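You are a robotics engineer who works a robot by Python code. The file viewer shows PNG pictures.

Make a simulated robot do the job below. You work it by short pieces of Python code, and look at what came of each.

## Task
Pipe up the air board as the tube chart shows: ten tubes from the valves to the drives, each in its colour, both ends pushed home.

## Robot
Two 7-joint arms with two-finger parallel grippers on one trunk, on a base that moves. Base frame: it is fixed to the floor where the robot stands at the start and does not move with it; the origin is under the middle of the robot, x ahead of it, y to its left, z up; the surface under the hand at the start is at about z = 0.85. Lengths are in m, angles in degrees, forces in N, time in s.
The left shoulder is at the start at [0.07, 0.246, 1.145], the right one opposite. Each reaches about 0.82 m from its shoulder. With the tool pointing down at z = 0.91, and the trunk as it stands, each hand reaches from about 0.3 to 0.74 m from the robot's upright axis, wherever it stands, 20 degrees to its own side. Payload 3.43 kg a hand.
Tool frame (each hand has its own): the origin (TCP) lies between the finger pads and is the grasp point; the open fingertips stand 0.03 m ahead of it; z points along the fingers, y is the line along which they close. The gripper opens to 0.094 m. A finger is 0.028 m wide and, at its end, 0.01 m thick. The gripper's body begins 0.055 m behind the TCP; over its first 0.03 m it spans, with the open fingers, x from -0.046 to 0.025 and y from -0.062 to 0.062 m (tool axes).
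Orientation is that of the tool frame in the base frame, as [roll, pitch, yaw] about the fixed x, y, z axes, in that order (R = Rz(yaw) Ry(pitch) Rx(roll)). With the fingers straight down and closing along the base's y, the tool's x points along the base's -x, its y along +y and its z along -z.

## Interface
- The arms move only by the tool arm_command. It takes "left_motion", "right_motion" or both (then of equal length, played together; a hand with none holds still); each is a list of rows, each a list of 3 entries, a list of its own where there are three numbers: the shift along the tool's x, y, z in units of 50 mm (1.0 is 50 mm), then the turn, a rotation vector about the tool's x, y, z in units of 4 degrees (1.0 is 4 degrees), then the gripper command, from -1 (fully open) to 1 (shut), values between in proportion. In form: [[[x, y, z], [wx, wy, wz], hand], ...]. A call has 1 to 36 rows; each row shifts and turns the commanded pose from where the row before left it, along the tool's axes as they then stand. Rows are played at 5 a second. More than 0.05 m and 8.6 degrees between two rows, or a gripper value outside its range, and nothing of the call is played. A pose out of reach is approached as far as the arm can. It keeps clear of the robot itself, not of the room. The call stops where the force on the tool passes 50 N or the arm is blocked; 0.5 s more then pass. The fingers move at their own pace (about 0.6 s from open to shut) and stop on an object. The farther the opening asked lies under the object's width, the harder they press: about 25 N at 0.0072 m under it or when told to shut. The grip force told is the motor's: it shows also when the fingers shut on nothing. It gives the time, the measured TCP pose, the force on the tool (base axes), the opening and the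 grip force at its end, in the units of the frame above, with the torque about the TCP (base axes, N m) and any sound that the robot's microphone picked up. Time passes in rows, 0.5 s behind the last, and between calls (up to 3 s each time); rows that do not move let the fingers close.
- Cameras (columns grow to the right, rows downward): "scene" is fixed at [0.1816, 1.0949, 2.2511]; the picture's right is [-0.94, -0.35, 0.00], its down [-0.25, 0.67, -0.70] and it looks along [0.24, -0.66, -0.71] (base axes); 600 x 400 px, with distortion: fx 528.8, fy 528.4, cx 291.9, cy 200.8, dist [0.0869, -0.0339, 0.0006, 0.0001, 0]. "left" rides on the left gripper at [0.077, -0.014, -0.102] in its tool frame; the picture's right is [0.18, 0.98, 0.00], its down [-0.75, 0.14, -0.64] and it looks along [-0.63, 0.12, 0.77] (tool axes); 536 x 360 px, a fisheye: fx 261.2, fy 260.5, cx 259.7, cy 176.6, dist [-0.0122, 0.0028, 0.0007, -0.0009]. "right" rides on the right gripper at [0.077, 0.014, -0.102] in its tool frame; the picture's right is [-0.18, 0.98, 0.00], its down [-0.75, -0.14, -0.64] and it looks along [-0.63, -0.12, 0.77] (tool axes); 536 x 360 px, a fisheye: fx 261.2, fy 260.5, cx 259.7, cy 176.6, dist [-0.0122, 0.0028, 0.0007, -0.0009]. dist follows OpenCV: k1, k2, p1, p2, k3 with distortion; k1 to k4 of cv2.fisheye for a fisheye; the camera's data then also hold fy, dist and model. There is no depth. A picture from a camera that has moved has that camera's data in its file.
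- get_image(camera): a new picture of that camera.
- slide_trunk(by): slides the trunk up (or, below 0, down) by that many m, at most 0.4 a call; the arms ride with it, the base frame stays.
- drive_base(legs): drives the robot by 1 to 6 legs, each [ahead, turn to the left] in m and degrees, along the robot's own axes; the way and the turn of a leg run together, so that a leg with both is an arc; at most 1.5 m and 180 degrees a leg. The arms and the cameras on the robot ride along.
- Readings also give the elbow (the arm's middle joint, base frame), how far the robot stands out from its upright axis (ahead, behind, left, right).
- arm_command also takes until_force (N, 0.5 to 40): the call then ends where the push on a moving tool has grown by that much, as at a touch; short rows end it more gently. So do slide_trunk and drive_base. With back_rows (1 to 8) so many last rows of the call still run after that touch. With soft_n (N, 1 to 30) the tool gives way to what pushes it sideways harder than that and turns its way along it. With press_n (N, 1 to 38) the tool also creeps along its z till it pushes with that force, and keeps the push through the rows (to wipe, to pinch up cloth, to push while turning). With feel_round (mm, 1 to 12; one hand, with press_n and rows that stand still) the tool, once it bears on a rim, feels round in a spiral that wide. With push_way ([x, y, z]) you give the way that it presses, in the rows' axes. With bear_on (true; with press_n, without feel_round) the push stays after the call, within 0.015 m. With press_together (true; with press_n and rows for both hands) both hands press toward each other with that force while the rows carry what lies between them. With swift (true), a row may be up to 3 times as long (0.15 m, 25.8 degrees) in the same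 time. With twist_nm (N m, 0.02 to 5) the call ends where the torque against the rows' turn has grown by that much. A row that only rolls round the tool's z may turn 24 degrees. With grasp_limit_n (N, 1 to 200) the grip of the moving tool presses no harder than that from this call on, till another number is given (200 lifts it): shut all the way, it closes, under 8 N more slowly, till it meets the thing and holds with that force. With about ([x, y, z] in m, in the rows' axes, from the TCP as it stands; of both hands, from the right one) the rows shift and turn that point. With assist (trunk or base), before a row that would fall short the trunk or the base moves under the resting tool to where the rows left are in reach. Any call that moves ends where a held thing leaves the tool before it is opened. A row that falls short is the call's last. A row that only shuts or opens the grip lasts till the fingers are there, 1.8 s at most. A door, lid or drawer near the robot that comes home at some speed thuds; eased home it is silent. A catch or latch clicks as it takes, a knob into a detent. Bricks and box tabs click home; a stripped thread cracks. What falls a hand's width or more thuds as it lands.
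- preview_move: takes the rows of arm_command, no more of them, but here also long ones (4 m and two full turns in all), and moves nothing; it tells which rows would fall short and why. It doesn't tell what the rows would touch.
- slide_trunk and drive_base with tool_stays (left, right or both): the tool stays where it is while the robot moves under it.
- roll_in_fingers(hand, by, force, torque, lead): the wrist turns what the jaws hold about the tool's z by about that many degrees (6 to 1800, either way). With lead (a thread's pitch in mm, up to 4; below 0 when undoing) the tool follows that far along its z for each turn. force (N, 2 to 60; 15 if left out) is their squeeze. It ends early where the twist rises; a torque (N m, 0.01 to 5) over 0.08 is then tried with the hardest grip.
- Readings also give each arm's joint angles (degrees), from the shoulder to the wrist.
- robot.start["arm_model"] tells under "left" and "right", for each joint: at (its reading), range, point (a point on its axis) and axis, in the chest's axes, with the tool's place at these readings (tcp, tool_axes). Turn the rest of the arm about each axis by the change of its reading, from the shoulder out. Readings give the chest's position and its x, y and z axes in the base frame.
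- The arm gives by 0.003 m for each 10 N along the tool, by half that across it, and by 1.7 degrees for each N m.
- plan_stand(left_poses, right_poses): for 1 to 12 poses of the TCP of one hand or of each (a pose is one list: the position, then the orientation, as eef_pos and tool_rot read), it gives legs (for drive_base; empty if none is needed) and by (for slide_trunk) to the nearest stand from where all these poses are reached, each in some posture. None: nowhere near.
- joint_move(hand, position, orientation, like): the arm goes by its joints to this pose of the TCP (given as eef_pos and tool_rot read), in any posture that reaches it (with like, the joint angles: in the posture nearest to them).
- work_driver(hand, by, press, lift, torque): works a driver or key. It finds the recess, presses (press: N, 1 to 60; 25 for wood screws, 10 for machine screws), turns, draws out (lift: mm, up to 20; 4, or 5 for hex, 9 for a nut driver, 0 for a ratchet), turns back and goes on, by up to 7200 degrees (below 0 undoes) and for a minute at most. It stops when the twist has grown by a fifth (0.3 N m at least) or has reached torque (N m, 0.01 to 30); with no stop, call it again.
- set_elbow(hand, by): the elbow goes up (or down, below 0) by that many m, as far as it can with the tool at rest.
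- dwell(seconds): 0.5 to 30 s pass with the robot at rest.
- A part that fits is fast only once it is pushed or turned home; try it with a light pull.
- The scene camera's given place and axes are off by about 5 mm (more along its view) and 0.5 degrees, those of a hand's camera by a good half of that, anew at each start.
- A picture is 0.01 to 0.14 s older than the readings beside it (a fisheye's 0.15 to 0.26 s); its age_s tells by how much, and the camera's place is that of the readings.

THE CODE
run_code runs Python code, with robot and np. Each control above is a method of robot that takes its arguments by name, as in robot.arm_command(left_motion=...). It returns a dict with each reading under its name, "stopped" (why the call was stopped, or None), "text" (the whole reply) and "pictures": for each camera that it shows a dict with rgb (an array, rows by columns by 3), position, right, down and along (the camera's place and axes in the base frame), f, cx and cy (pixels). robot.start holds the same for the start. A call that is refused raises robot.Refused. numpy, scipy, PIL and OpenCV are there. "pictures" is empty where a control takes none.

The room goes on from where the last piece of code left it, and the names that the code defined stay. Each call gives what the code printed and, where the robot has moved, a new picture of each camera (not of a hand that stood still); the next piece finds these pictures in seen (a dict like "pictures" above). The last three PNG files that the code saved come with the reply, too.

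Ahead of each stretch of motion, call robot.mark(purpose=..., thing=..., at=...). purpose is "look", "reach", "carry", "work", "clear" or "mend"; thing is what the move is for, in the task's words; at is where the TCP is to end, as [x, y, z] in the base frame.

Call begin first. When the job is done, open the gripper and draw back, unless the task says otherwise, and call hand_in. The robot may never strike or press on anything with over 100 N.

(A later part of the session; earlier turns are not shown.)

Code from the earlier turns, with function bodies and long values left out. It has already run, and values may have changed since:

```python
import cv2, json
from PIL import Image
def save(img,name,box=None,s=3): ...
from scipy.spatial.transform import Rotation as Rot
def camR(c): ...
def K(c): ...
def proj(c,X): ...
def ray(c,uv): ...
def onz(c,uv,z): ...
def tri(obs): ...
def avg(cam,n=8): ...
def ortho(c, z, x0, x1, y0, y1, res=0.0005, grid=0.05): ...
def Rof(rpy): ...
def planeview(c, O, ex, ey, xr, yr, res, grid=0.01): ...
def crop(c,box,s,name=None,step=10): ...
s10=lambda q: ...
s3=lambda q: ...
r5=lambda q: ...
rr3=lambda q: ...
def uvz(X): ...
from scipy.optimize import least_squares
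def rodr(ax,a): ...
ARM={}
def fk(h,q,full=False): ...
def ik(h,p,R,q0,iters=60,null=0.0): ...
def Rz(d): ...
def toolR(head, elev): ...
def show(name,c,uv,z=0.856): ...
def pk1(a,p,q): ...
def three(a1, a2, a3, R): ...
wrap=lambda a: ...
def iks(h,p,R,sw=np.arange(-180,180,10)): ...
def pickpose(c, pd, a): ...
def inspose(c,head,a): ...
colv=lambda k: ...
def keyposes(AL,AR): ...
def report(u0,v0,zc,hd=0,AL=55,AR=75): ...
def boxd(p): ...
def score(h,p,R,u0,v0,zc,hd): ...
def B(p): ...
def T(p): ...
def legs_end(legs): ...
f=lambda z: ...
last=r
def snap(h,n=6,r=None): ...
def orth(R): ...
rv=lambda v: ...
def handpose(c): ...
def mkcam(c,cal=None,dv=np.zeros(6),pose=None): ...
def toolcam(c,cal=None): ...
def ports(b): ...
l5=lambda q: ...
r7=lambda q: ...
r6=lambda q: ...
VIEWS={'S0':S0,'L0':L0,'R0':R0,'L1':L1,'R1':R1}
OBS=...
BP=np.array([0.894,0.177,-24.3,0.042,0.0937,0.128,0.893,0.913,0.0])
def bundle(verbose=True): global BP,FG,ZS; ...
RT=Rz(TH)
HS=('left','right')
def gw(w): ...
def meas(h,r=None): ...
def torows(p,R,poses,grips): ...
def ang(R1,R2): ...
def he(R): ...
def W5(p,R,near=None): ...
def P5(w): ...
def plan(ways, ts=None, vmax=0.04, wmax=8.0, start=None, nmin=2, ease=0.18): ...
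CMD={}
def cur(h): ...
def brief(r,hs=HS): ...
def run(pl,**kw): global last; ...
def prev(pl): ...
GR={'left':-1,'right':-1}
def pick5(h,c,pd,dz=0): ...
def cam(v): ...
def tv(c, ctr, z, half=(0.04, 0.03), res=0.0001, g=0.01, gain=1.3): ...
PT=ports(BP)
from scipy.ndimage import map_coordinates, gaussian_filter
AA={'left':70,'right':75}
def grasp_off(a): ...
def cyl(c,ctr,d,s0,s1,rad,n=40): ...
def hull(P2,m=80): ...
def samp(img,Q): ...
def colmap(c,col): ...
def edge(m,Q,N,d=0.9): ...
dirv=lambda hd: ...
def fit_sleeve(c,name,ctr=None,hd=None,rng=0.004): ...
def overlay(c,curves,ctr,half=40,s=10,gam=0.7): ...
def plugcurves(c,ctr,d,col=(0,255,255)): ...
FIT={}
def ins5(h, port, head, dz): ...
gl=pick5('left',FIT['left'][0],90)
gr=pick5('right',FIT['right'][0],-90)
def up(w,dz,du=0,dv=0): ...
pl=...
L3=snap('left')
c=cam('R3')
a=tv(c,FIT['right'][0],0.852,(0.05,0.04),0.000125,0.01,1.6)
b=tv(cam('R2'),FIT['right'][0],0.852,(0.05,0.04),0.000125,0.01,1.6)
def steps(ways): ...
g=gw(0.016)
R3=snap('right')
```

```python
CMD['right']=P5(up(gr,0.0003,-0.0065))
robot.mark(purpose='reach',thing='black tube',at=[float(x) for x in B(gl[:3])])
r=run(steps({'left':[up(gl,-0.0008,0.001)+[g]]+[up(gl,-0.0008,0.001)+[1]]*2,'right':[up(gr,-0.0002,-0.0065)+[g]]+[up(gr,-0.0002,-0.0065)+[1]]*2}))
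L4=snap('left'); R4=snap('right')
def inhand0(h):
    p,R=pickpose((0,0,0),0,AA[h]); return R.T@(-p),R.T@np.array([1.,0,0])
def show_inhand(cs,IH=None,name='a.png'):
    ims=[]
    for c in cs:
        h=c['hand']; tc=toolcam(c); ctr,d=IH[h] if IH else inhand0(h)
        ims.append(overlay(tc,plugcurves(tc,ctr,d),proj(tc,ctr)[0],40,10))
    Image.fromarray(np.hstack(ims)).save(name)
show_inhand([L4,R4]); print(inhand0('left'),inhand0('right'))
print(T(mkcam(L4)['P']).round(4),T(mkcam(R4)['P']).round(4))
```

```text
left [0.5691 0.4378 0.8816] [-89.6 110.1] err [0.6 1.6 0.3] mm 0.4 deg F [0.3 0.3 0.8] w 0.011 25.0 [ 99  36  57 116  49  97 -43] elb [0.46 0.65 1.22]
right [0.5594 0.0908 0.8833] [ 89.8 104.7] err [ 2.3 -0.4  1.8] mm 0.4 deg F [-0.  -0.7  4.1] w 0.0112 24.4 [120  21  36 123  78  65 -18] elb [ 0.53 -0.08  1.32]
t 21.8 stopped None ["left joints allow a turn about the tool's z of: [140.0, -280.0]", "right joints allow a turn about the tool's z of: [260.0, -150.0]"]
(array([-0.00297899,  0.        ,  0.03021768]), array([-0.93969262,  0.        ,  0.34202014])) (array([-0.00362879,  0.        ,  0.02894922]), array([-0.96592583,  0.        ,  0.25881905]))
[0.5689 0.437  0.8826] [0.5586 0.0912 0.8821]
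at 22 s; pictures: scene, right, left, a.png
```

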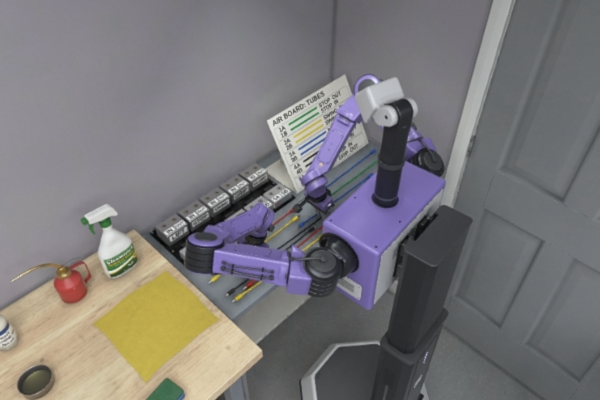

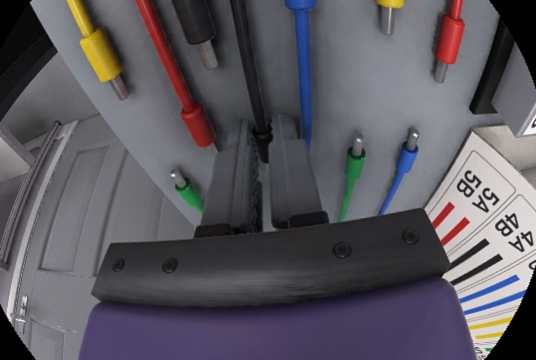

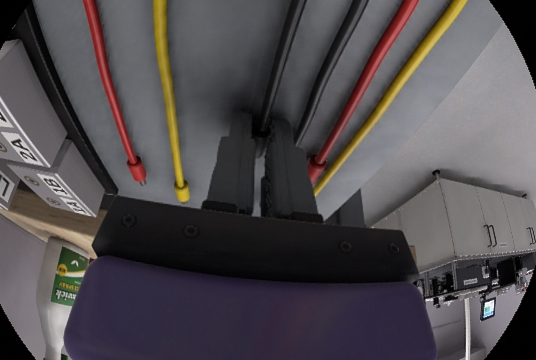

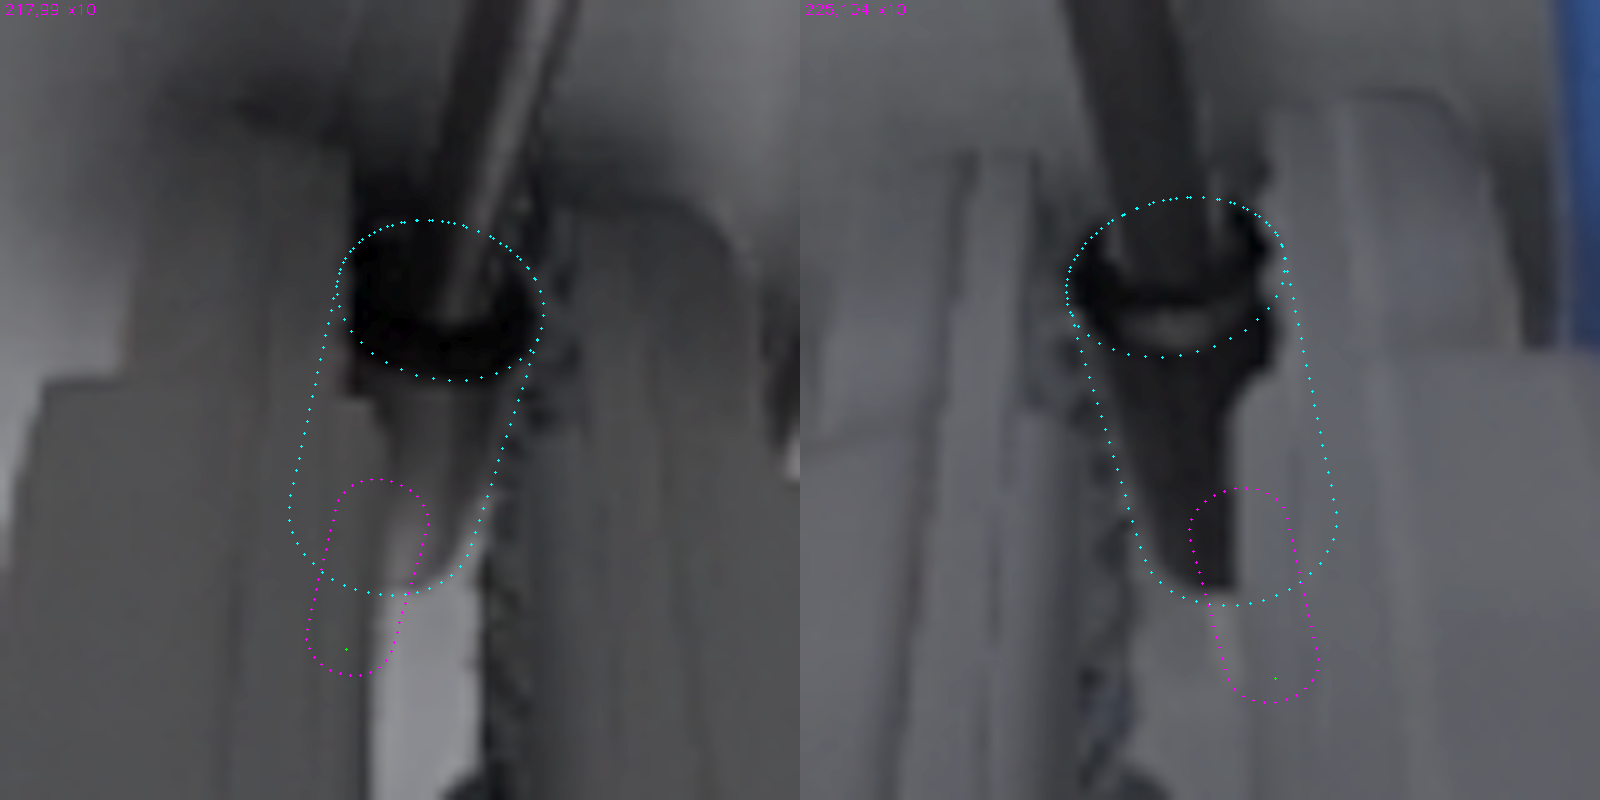

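```python
from scipy.spatial import cKDTree
def boxpts(x,y,z,s=0.01):
    g=[np.linspace(a,b,max(2,int(round((b-a)/s))+1)) for a,b in (x,y,z)]
    P=np.stack(np.meshgrid(*g,indexing='ij'),-1).reshape(-1,3)
    return P[(np.isclose(P,[x[0],y[0],z[0]])|np.isclose(P,[x[1],y[1],z[1]])).any(1)]
def sph(c,r,n=80):
    i=np.arange(n)+0.5; ph=np.arccos(1-2*i/n); t=np.pi*(1+5**.5)*i
    return np.array(c)+r*np.c_[np.cos(t)*np.sin(ph),np.sin(t)*np.sin(ph),np.cos(ph)]
def handcloud(h,w=0.012):
    sy=-1 if h=='left' else 1
    fing=np.vstack([boxpts((-0.014,0.014),sorted((s*w/2,s*(w/2+0.011))),(0,0.03),0.007) for s in(1,-1)]+[boxpts((-0.014,0.014),sorted((s*w/2,s*(w/2+0.02))),(-0.055,0)) for s in(1,-1)])
    body=np.vstack([boxpts((-0.025,0.025),(-0.062,0.062),(-0.115,-0.055)),boxpts((-0.046,-0.025),(-0.025,0.025),(-0.11,-0.06)),sph((0,0,-0.135),0.038),sph((0,0,-0.19),0.055,160),sph((0.08,sy*0.014,-0.103),0.027),sph((0.05,sy*0.01,-0.12),0.012,20)])
    return fing,body
def sdbox(P,lo,hi):
    d=np.maximum(np.array(lo)-P,P-np.array(hi)); return np.linalg.norm(np.maximum(d,0),axis=1)+np.minimum(d.max(1),0)
def obst(P):
    o={}
    o['wall']=0.942-P[:,0]; o['rwall']=P[:,1]+0.372; o['table']=sdbox(P,(0.46,-0.37,0.8),(0.94,0.585,0.8487))
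    o['valves']=sdbox(P,(0.707,0.097,0.84),(0.77,0.559,BP[6])); o['drives']=sdbox(P,(0.837,0.097,0.84),(0.90,0.559,BP[7]))
    o['bench']=sdbox(P,(0.30,0.605,0.86),(0.94,2,0.905)); o['bottle']=sdbox(P,(0.80,0.672,0.9),(0.865,0.78,1.17))
    e=np.array([0.5,0,0.866]); n=np.array([-0.866,0,0.5]); Q=P-np.array([0.705,0,0.85]); o['chart']=sdbox(np.c_[Q@e,P[:,1],Q@n],(0,-0.37,-0.1),(0.305,0.068,0))
    return o
ARCS={}
def check(pl,verbose=True):
    n=len(next(iter(pl.values()))['rows']); out={}
    ch=np.array(last['chest position']); CA=np.array(last['chest axes']); Rc=Rz(last['robot x, y, heading'][2])
    def mn(k,v,i):
        if k not in out or v<out[k][0]: out[k]=(round(float(v),3),i+1)
    for i in range(n):
        cl={}
        for h in HS:
            p,R=pl[h]['poses'][i] if h in pl else cur(h); g=pl[h]['rows'][i][2] if h in pl else GR[h]
            f,b=handcloud(h,max(0.012,(1-g)*0.047)); F_=(f@R.T+p)@RT; B_=(b@R.T+p)@RT; cl[h]=np.vstack([F_,B_])
            if h not in pl: continue
            for k,v in obst(B_).items(): mn(h[0]+'-body-'+k,v.min(),i)
            for k,v in obst(F_).items(): mn(h[0]+'-fing-'+k,v.min(),i)
            S=ch+Rc@ARM[h]['pt'][1]; d=np.linalg.norm(p-0.19*R[:,2]-S); mn(h[0]+'-near',d-0.24,i); mn(h[0]+'-far',0.625-d,i)
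            t=cKDTree(cl[h])
            for k,A_ in ARCS.items(): mn(h[0]+'-arc-'+k,t.query(A_)[0].min()-0.003,i)
        mn('hands',cKDTree(cl['left']).query(cl['right'])[0].min(),i)
    if verbose: print(n,'rows',{k:v for k,v in out.items() if v[0]<0.03 or k=='hands'})
    return out
def plugsep(pl):
    n=len(next(iter(pl.values()))['rows']); o=[]
    for i in range(n):
        E=[]
        for h in HS:
            p,R=pl[h]['poses'][i] if h in pl else cur(h); c,d=inhand0(h); E.append(p+R@(c-0.011*d))
        o.append(round(float(np.linalg.norm(E[0]-E[1])),3))
    print('sep',o)
hov=ins5('left','D9',-38,0.015)
wl_=[[0.578,0.425,0.935,-90,102,1],[0.68,0.36,1.0,-70,48,1],[0.815,0.19,0.99,-42,21,1],hov+[1]]
wr_=[[0.57,0.105,0.93,90,97,1],[0.635,0.135,0.975,68,45,1],[0.665,0.14,0.965,25,17,1],[0.665,0.14,0.96,15,15,1]]
pl=plan({'left':wl_,'right':wr_},ts=[0,0.16,0.52,0.85,1],vmax=0.035,wmax=7); check(pl); plugsep(pl); prev(pl)
```

```text
22 rows {'l-fing-table': (0.011, 1), 'r-fing-table': (0.011, 1), 'hands': (0.036, 21)}
sep [0.342, 0.33, 0.307, 0.289, 0.273, 0.258, 0.244, 0.23, 0.217, 0.203, 0.19, 0.177, 0.162, 0.15, 0.14, 0.133, 0.132, 0.138, 0.152, 0.171, 0.185, 0.192]
22 every row is in reach
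at 22 s; pictures: scene
```

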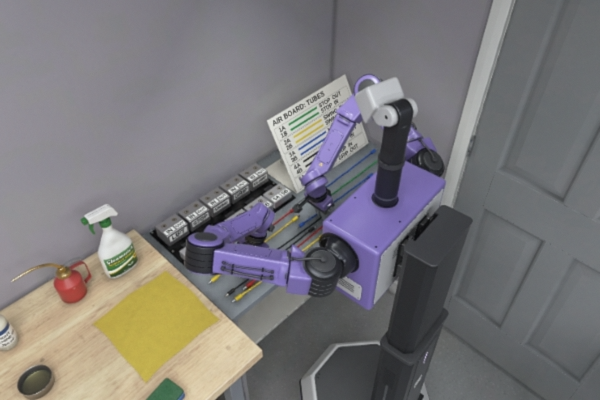

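```python
def wp(h,c,head,elev,g=1):
    ctr,d=inhand0(h); p=np.array(c)-toolR(head,elev)@ctr; return [p[0],p[1],p[2],head,elev,g]
wl_=[wp('left',(0.575,0.445,0.905),-90,100),wp('left',(0.66,0.40,0.965),-75,55),wp('left',(0.80,0.235,0.98),-45,22),hov+[1]]
wr_=[wp('right',(0.568,0.085,0.90),90,95),wp('right',(0.63,0.115,0.955),72,50),wp('right',(0.68,0.122,0.955),28,17),wp('right',(0.683,0.122,0.95),15,15)]
pl=plan({'left':wl_,'right':wr_},ts=[0,0.14,0.46,0.82,1],vmax=0.035,wmax=7); o=check(pl); plugsep(pl); prev(pl)
if o['hands'][0]>0.035 and min(o['r-near'][0],o['l-near'][0])>0.01:
    robot.mark(purpose='carry',thing='black tube',at=[float(x) for x in B(hov[:3])])
    r=run(pl)
    L5=snap('left'); R5=snap('right'); S5=snap('scene')
    show_inhand([L5,R5]); crop(L5,(0,0,536,360),3,'b.png',20); crop(S5,(180,110,360,260),8,'c.png')
```

```text
24 rows {'l-fing-table': (0.011, 1), 'r-fing-table': (0.011, 1), 'hands': (0.051, 24)}
sep [0.346, 0.343, 0.336, 0.328, 0.32, 0.311, 0.301, 0.293, 0.284, 0.275, 0.265, 0.253, 0.239, 0.225, 0.21, 0.195, 0.181, 0.17, 0.165, 0.166, 0.171, 0.182, 0.192, 0.198]
24 every row is in reach
left [0.8612 0.1355 0.9644] [-37.8  20. ] err [1.4 0.4 0.8] mm 0.3 deg F [-0.8 -0.2 -0.4] w 0.011 24.7 [ 61   3 104  61  19  23  31] elb [0.49 0.49 1.06]
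right [0.657  0.1122 0.9612] [14.8 14.8] err [ 0.1 -2.8  0.2] mm 0.3 deg F [ 0.2 -0.2 -1. ] w 0.0111 25.1 [ 60  63  78 136 -50  79  78] elb [ 0.42 -0.25  1.12]
t 27.1 stopped None ["left joints allow a turn about the tool's z of: [250.0, -190.0]", "right joints allow a turn about the tool's z of: [100.0, -320.0]"]
at 27 s; pictures: scene, right, left, a.png, b.png, c.png
```

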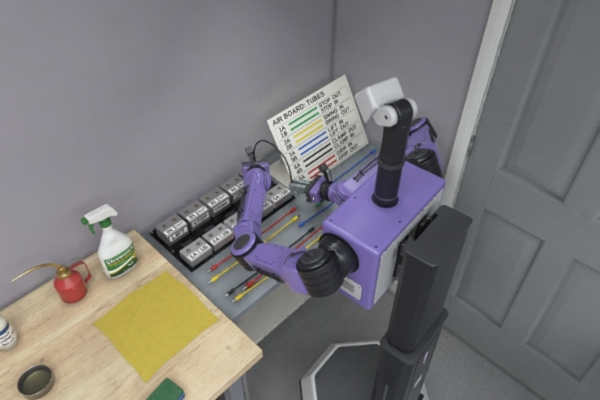

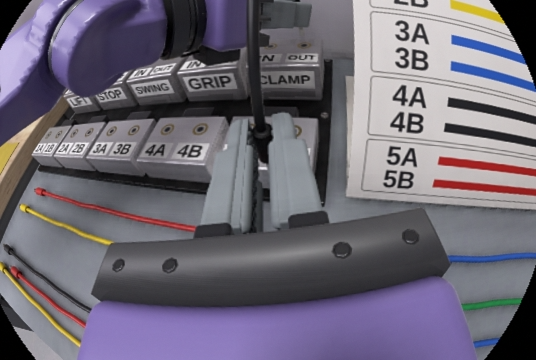

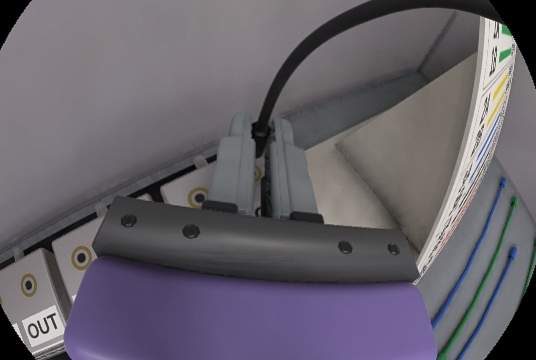

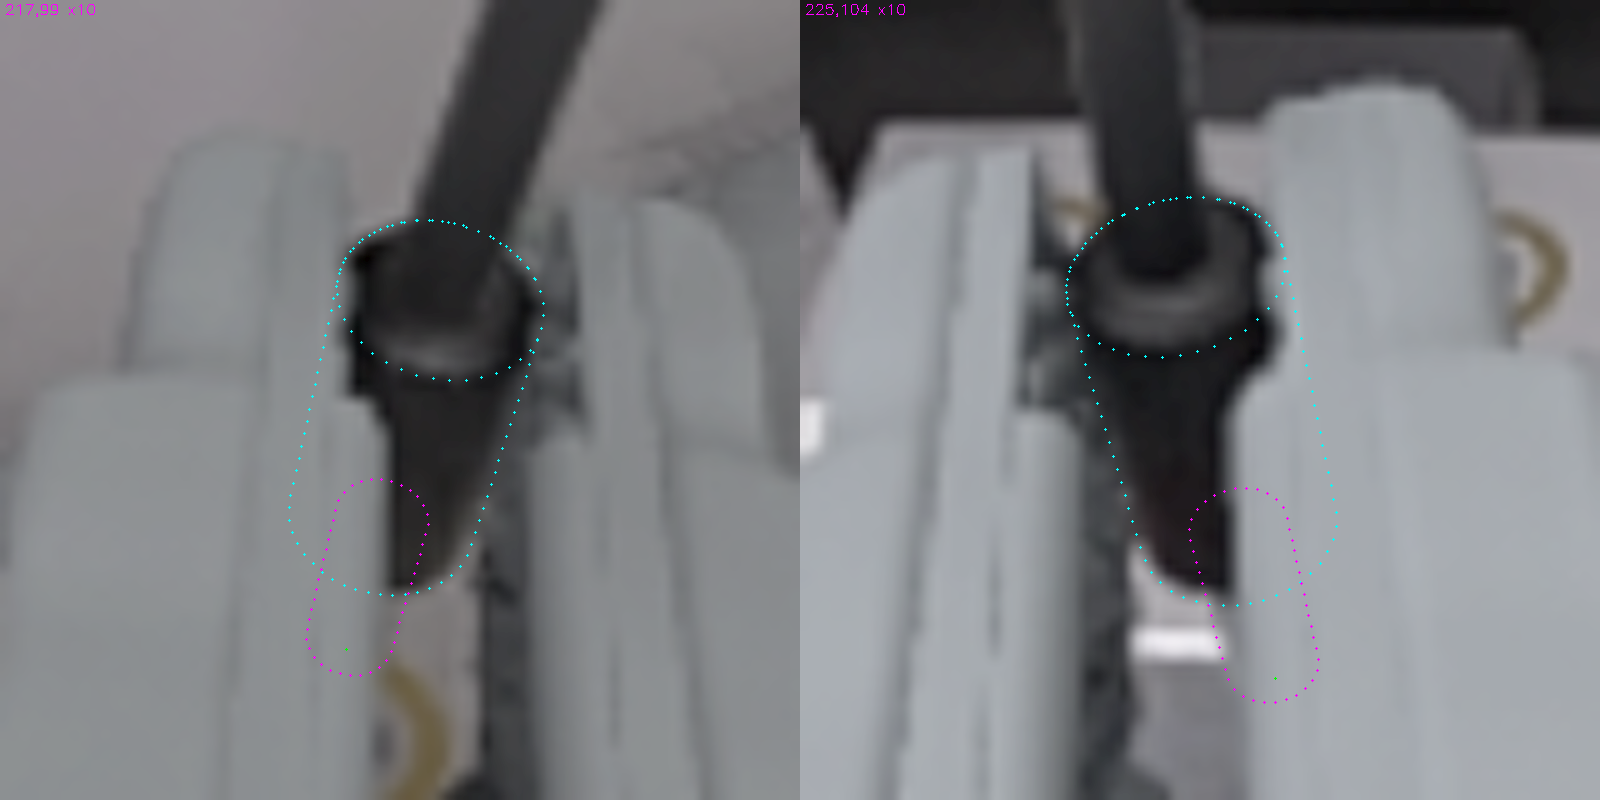

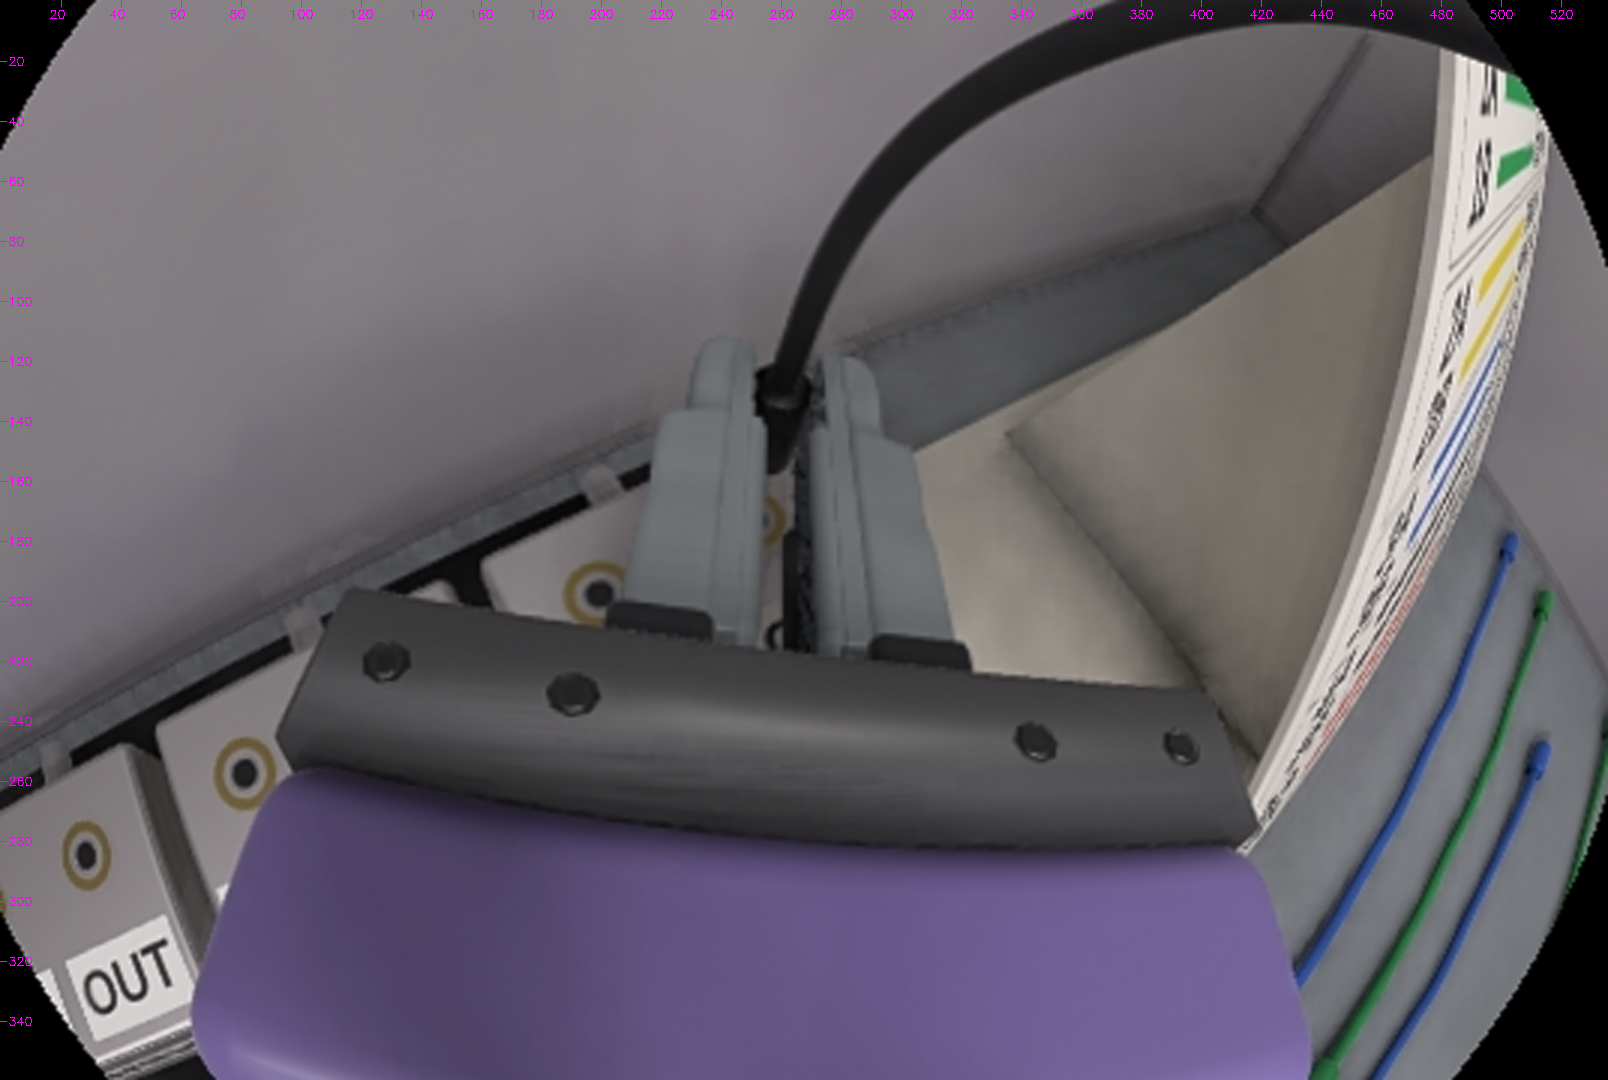

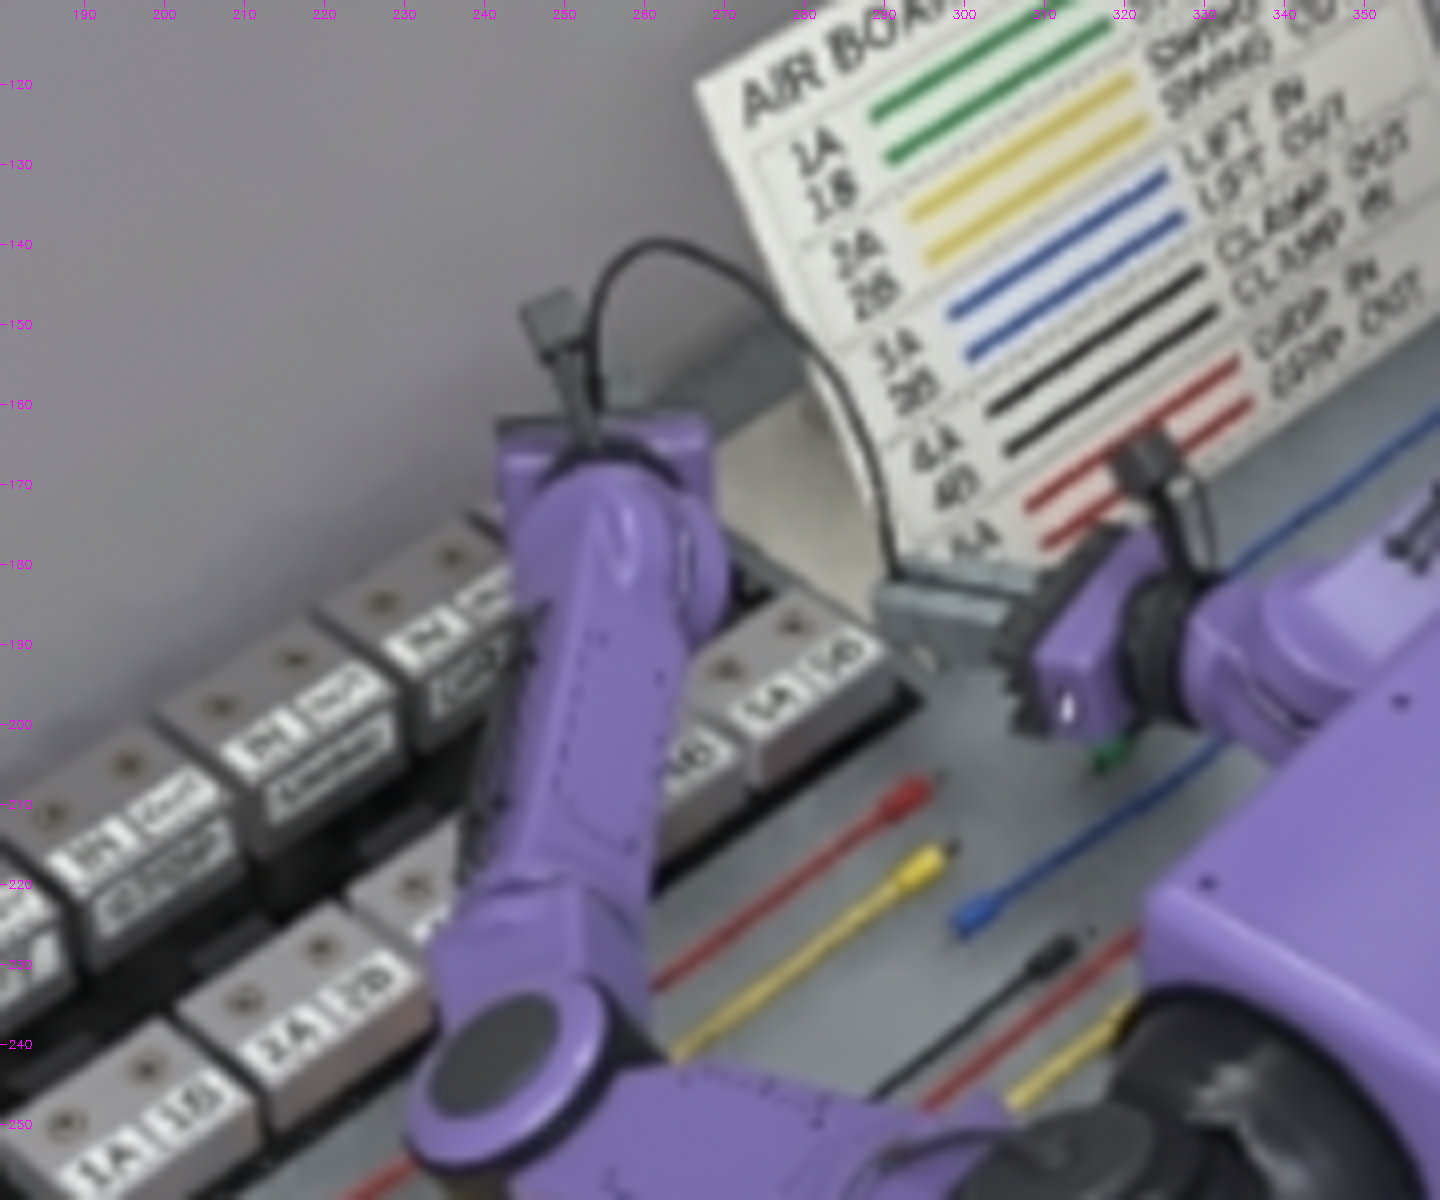

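```python
def patch(c,P,half,res):
    g=np.arange(-half,half+res/2,res); X,Y=np.meshgrid(g,g)
    uv=proj(c,P+X.reshape(-1,1)*RT[:,0]+Y.reshape(-1,1)*RT[:,1]).astype(np.float32)
    return cv2.remap(c['rgb'].astype(np.float32),uv[:,0].reshape(X.shape),uv[:,1].reshape(X.shape),cv2.INTER_CUBIC)
def findports(c,thr=0.8,search=0.006):
    out={}; res=0.00025; g=np.arange(-0.0115,0.0115+res/2,res); rr=np.hypot(*np.meshgrid(g,g))
    for n,P in PT.items():
        uv=proj(c,P)[0]; d=np.linalg.norm(P-c['position'])
        if not(6<uv[0]<530 and 6<uv[1]<354) or d>0.45 or (P-c['position'])@c['along']<0: continue
        im=patch(c,P,0.0115+search,res).mean(2)
        t=1-0.75*(rr<0.0034)-0.33*((rr>0.0060)&(rr<0.0085)); t=gaussian_filter(t,0.6*d/261/res).astype(np.float32)
        m=cv2.matchTemplate(im,t,cv2.TM_CCOEFF_NORMED); i,j=np.unravel_index(m.argmax(),m.shape)
        if m[i,j]<thr or min(i,j)==0 or max(i,j)==m.shape[0]-1: continue
        di=0.5*(m[i-1,j]-m[i+1,j])/(m[i-1,j]-2*m[i,j]+m[i+1,j]); dj=0.5*(m[i,j-1]-m[i,j+1])/(m[i,j-1]-2*m[i,j]+m[i,j+1])
        o=np.array([(j+dj)*res-search,(i+di)*res-search,0])
        out[n]=(proj(c,P+RT@o)[0],o[:2]*1000,m[i,j])
    return out
def addview(name,c,verbose=True):
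    global OBS
    VIEWS[name]=c; f=findports(mkcam(c)); OBS=[o for o in OBS if not(o[0]==name and o[1] in PT)]
    for n,(uv,o,s) in f.items(): OBS.append((name,n,uv,0.25))
    if verbose: print(name,{n:(o.round(1).tolist(),round(float(s),2)) for n,(uv,o,s) in f.items()})
VIEWS.pop('L3');VIEWS.pop('R3')
addview('L5',L5); addview('R5',R5)
bundle(); PT=ports(BP)
print({k:T(v).round(4) for k,v in PT.items() if k in('V0','V9','D0','D9')})
for h,v in (('left','L5'),('right','R5')): print(h,'true-cmd',(T(cam(v)['P']-CMD[h][0])*1000).round(1),np.degrees(RT.T@Rot.from_matrix(cam(v)['R']@CMD[h][1].T).as_rotvec()).round(2))
c=cam('L5'); ctr,d=inhand0('left'); tip=c['P']+c['R']@(ctr+0.027*d); print('tip-port',(T(tip-PT['D9'])*1000).round(1),T(c['R']@d).round(3))
ring=lambda c,P:proj(c,P+0.0085*np.c_[np.cos(np.linspace(0,6.28,40)),np.sin(np.linspace(0,6.28,40)),np.zeros(40)])
a=overlay(c,[(ring(c,PT[k]),(0,255,0)) for k in('D9','D8')],proj(c,PT['D9'])[0]+[-20,0],50,8)
c2=cam('R5'); b=overlay(c2,plugcurves(c2,c['P']+c['R']@ctr,c['R']@d)+[(ring(c2,PT['D9']),(0,255,0))],proj(c2,PT['D9'])[0],40,10)
Image.fromarray(np.hstack([a,b])).save('a.png')
```

```text
L5 {'D5': ([1.9, 0.8], 0.99), 'D6': ([1.7, 0.3], 0.83)}
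R5 {'V2': ([1.3, 0.4], 0.9), 'V3': ([1.3, 1.0], 0.93), 'V4': ([1.3, 0.9], 0.94), 'V5': ([1.2, 1.1], 0.95), 'V6': ([1.3, 0.9], 0.96), 'V7': ([1.4, 1.1], 0.95), 'D9': ([2.4, 0.4], 0.89)}
board [  0.9079   0.1729 -24.8308   0.0422   0.0942   0.1303   0.8889   0.9092  -0.0003] zs 0.8552 fg [0.0137 0.0009 0.0292]
sd [0.0007 0.0006 0.0743 0.0002 0.0001 0.0004 0.0006 0.0006 0.0003 0.0006 0.0002 0.0002 0.0005 0.0004 0.0004 0.0005 0.0019 0.0018 0.0014 0.0004 0.0003 0.0005
 0.0014 0.0011 0.0012]
left [ 2.3  0.4 -3.2] [ 0.03  0.15 -0.17]
right [ 0.1 -1.5  4.9] [0.37 0.25 0.1 ]
scene [ 1.8  7.2 -1.5] [-0.33  0.23 -0.67]
{'S0': 0.33, 'L0': 0.29, 'R0': 0.22, 'L1': 0.17, 'R1': 0.13, 'L2': 0.23, 'R2': 0.17, 'L5': 0.04, 'R5': 0.08, "('left', 1, -1, 0.094)": 0.22, "('left', 1, 1, 0.094)": 0.46, "('left', -1, 1, 0.094)": 1.02, "('right', 1, 1, 0.094)": 0.06, "('right', -1, 1, 0.094)": 0.35, "('right', 1, -1, 0.094)": 0.12, "('right', -1, -1, 0.094)": 1.8, "('left', 1, -1, 0.0404)": 0.16, "('left', 1, 1, 0.0404)": 0.39, "('left', -1, 1, 0.0404)": 2.68, "('right', 1, -1, 0.0403)": 0.27, "('right', -1, -1, 0.0403)": 0.57, "('right', 1, 1, 0.0403)": 0.31}
{'V0': array([0.7516, 0.5378, 0.8889]), 'D0': array([0.8819, 0.5375, 0.9092]), 'V9': array([0.7514, 0.1188, 0.8889]), 'D9': array([0.8817, 0.1184, 0.9092])}
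left true-cmd [ 0.3  1.3 -0.1] [-0.14  0.16  0.22]
right true-cmd [-1.1 -2.5 -0.1] [ 0.01 -0.19 -0.17]
tip-port [-0.1  1.2 14.2] [-0.003 -0.002 -1.   ]
at 27 s; pictures: a.png
```

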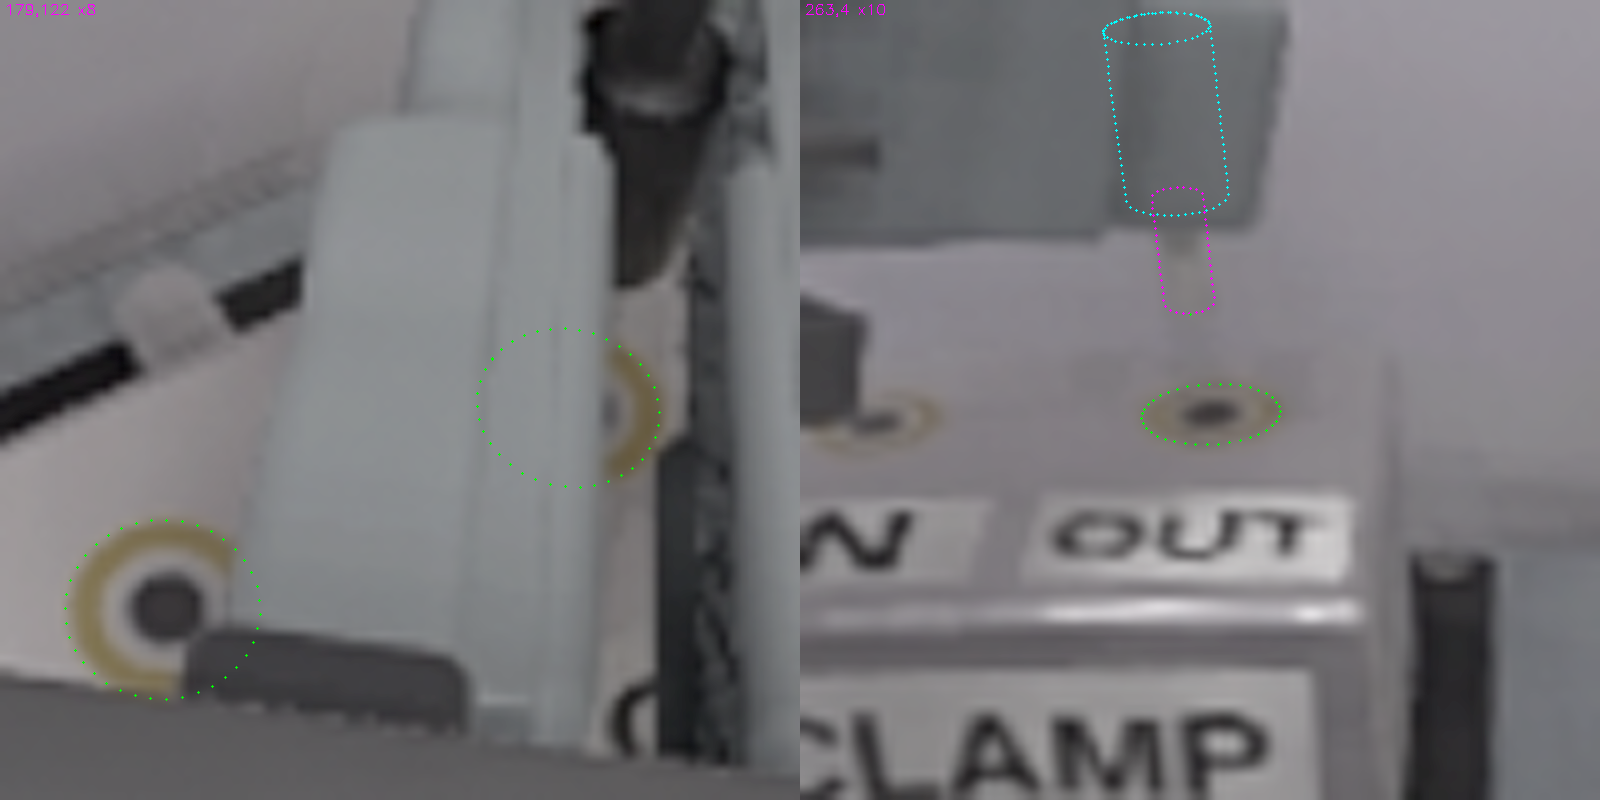

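```python
def reanchor(h,v):
    c=cam(v); CMD[h]=(c['P'].copy(),c['R'].copy())
reanchor('left','L5'); reanchor('right','R5')
robot.mark(purpose='work',thing='black tube into CLAMP OUT',at=[float(x) for x in B(ins5('left','D9',-38,-0.016)[:3])])
def tipinfo(h,port,r=None):
    p,R=meas(h,r); ctr,d=inhand0(h); print('tip-port',(T(p+R@(ctr+0.027*d)-PT[port])*1000).round(1))
r=run(steps({'left':[ins5('left','D9',-38,z)+[1] for z in (0.010,0.005,0.002,0,-0.002,-0.004,-0.006,-0.008)]}),until_force=4)
tipinfo('left','D9')
```

```text
left [0.8594 0.1346 0.9471] [-37.9  20.2]  F [-0.5 -0.4  0.1] w 0.011 25.4 [ 60   2 104  58  17  21  32] elb [0.48 0.48 1.06]
t 29.3 stopped stopped in row 8 (left hand): the force on the tool changed by as much as was asked; the commanded pose now lies on the row's line, as far along as the tool got ["left joints allow a turn about the tool's z of: [240.0, -190.0]", "stopped in row 8 (left hand): the force on the tool changed by as much as was asked; the commanded pose now lies on the row's line, as far along as the tool got"]
tip-port [-0.7 -0.4 -2.3]
at 29 s; pictures: scene, left
```

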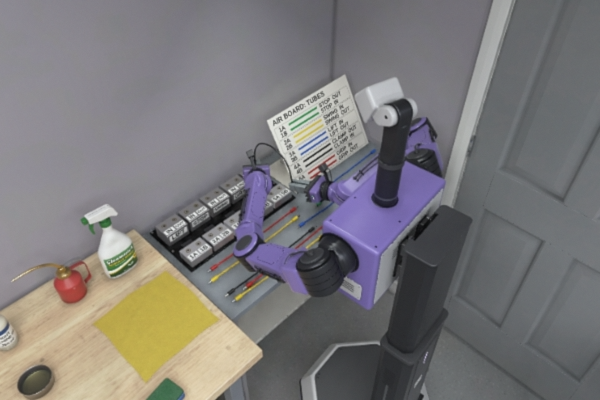

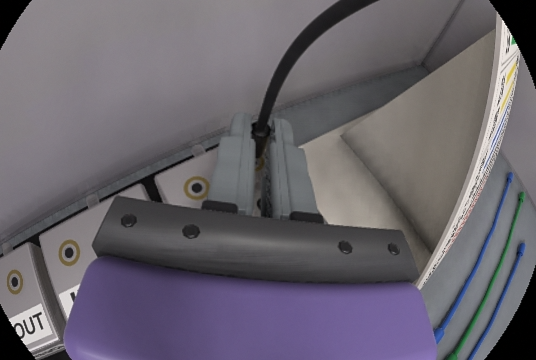

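```python
def locate(c,verbose=True,prior=None):
    # hand pose from this view's ports, with the readings (or prior) as a weak prior
    cc=mkcam(c); f=findports(cc)
    def res(x):
        k=mkcam(c,None,x); r=[x/np.r_[[0.0007]*3,[0.0016]*3]]
        if f: r.append(((proj(k,[PT[n] for n in f])-np.array([f[n][0] for n in f]))/0.25).ravel())
        return np.concatenate(r)
    s=least_squares(res,np.zeros(6),x_scale=0.001,loss='soft_l1',f_scale=2); k=mkcam(c,None,s.x); k['ports']=list(f)
    if verbose: print(c['hand'],'ports',list(f),'shift',(T(s.x[:3])*1000).round(1),'res',np.abs(s.fun[6:]*0.25).max().round(2) if f else None)
    return k
def look(h,port,other=None,name='a.png'):
    c=locate(snap(h,4)); ctr,d=inhand0(h); C_,D_=c['P']+c['R']@ctr,c['R']@d
    print('tip-port',(T(C_+0.027*D_-PT[port])*1000).round(1),'axis',T(D_).round(3))
    ims=[overlay(c,plugcurves(c,C_,D_)+[(ring(c,PT[port]),(0,255,0))],proj(c,C_+0.012*D_)[0],40,10)]
    if other:
        c2=locate(snap(other,6)); ims.append(overlay(c2,[(ring(c2,PT[port]),(0,255,0))]+plugcurves(c2,C_,D_)[2:],proj(c2,PT[port]+[0,0,0.008])[0],25,16,1.0))
    Image.fromarray(np.hstack(ims)).save(name); return c
c=look('left','D9','right')
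```

```text
left ports ['D5', 'D6'] shift [0.2 0.5 0.3] res 0.08
tip-port [-0.3  0.2 -1.5] axis [ 0.001  0.004 -1.   ]
right ports ['V2', 'V3', 'V4', 'V5', 'V6', 'V7'] shift [ 0.1 -0.3  0. ] res 0.08
at 30 s; pictures: a.png
```

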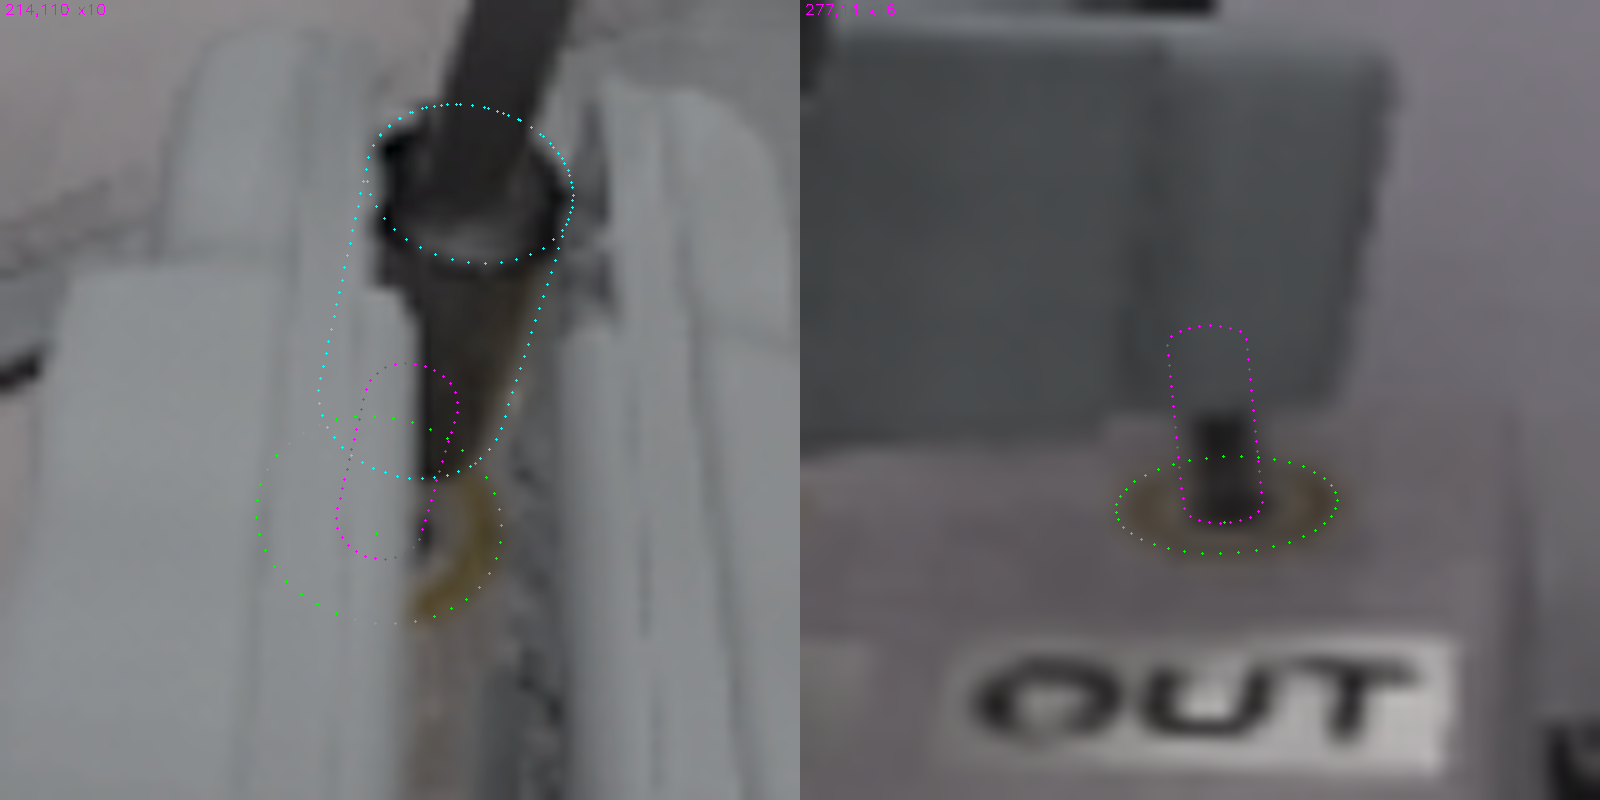

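```python
CMD['left']=P5(ins5('left','D9',-38,-0.0018))
r=run(steps({'left':[ins5('left','D9',-38,z)+[1] for z in np.arange(-0.004,-0.0181,-0.002)]}),until_force=14)
c=look('left','D9','right')
```

```text
left [0.8587 0.1352 0.9383] [-37.8  19.2] err [-1.5 -0.   7. ] mm 1.0 deg F [-1.6  2.3 11.7] w 0.011 24.8 [ 58   1 106  56  16  18  32] elb [0.48 0.47 1.05]
t 31.5 stopped None ["left joints allow a turn about the tool's z of: [350.0, -200.0]"]
left ports ['D6', 'D8'] shift [-0.2 -0.   0.2] res 0.09
tip-port [  0.1   0.1 -10.2] axis [ 0.016 -0.003 -1.   ]
right ports ['V2', 'V3', 'V4', 'V5', 'V6', 'V7'] shift [ 0.1 -0.4 -0.5] res 0.09
at 32 s; pictures: scene, left, a.png
```

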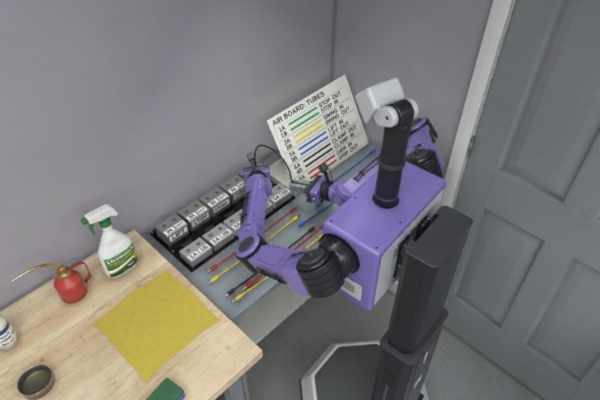

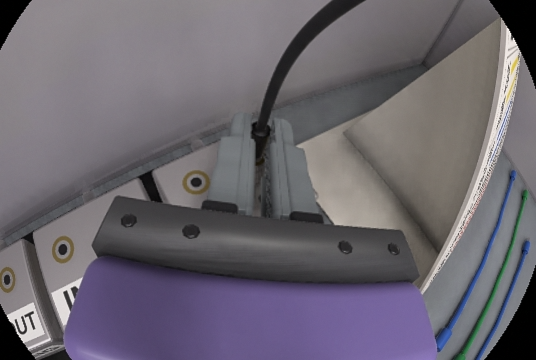

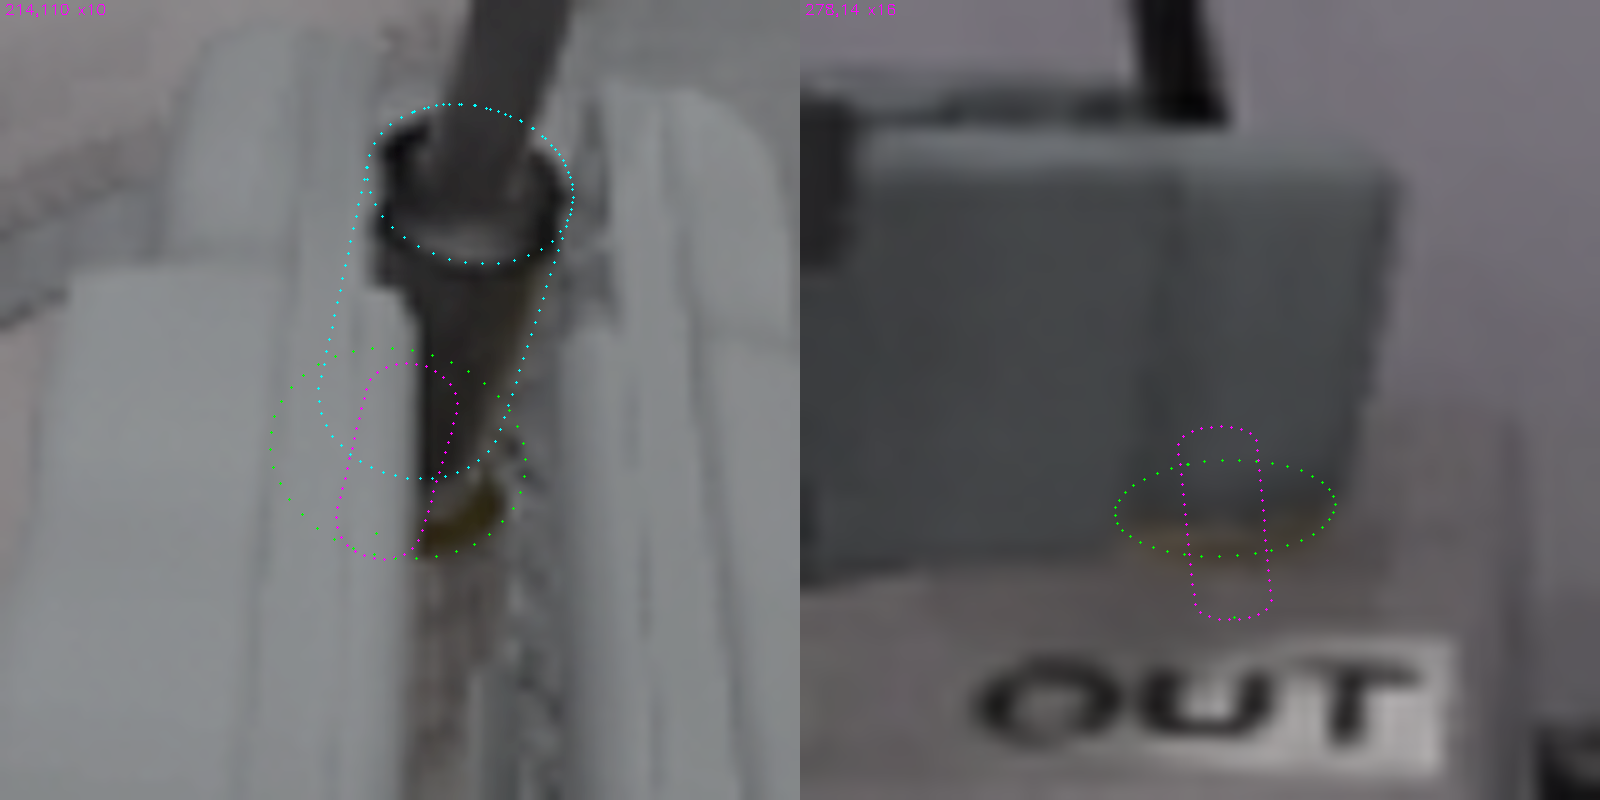

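```python
def press(h,N,n=5,**kw):
    global last
    p,R=cur(h); way=(R.T@np.array([0,0,-1.])).tolist()
    r=robot.arm_command(**{h+'_motion':[[[0,0,0],[0,0,0],1]]*n},press_n=N,push_way=way,**kw); last=r; CMD.pop(h,None); brief(r,[h]); return r
r=press('left',20)
c=look('left','D9','right')
```

```text
left [0.86  0.136 0.935] [-37.9  18.7]  F [ 0.5  2.5 18.1] w 0.011 24.6 [ 58   0 106  55  15  17  33] elb [0.48 0.47 1.05]
t 32.7 stopped None ["left joints allow a turn about the tool's z of: [350.0, -200.0]", 'heard: snap']
left ports ['D6', 'D8'] shift [ 0.2 -0.4 -0.2] res 0.07
tip-port [  0.1   0.  -14.5] axis [ 0.022 -0.008 -1.   ]
right ports ['V3', 'V5', 'V6', 'V7'] shift [-0.2 -0.5 -0.7] res 0.08
at 33 s; pictures: scene, left, a.png
```

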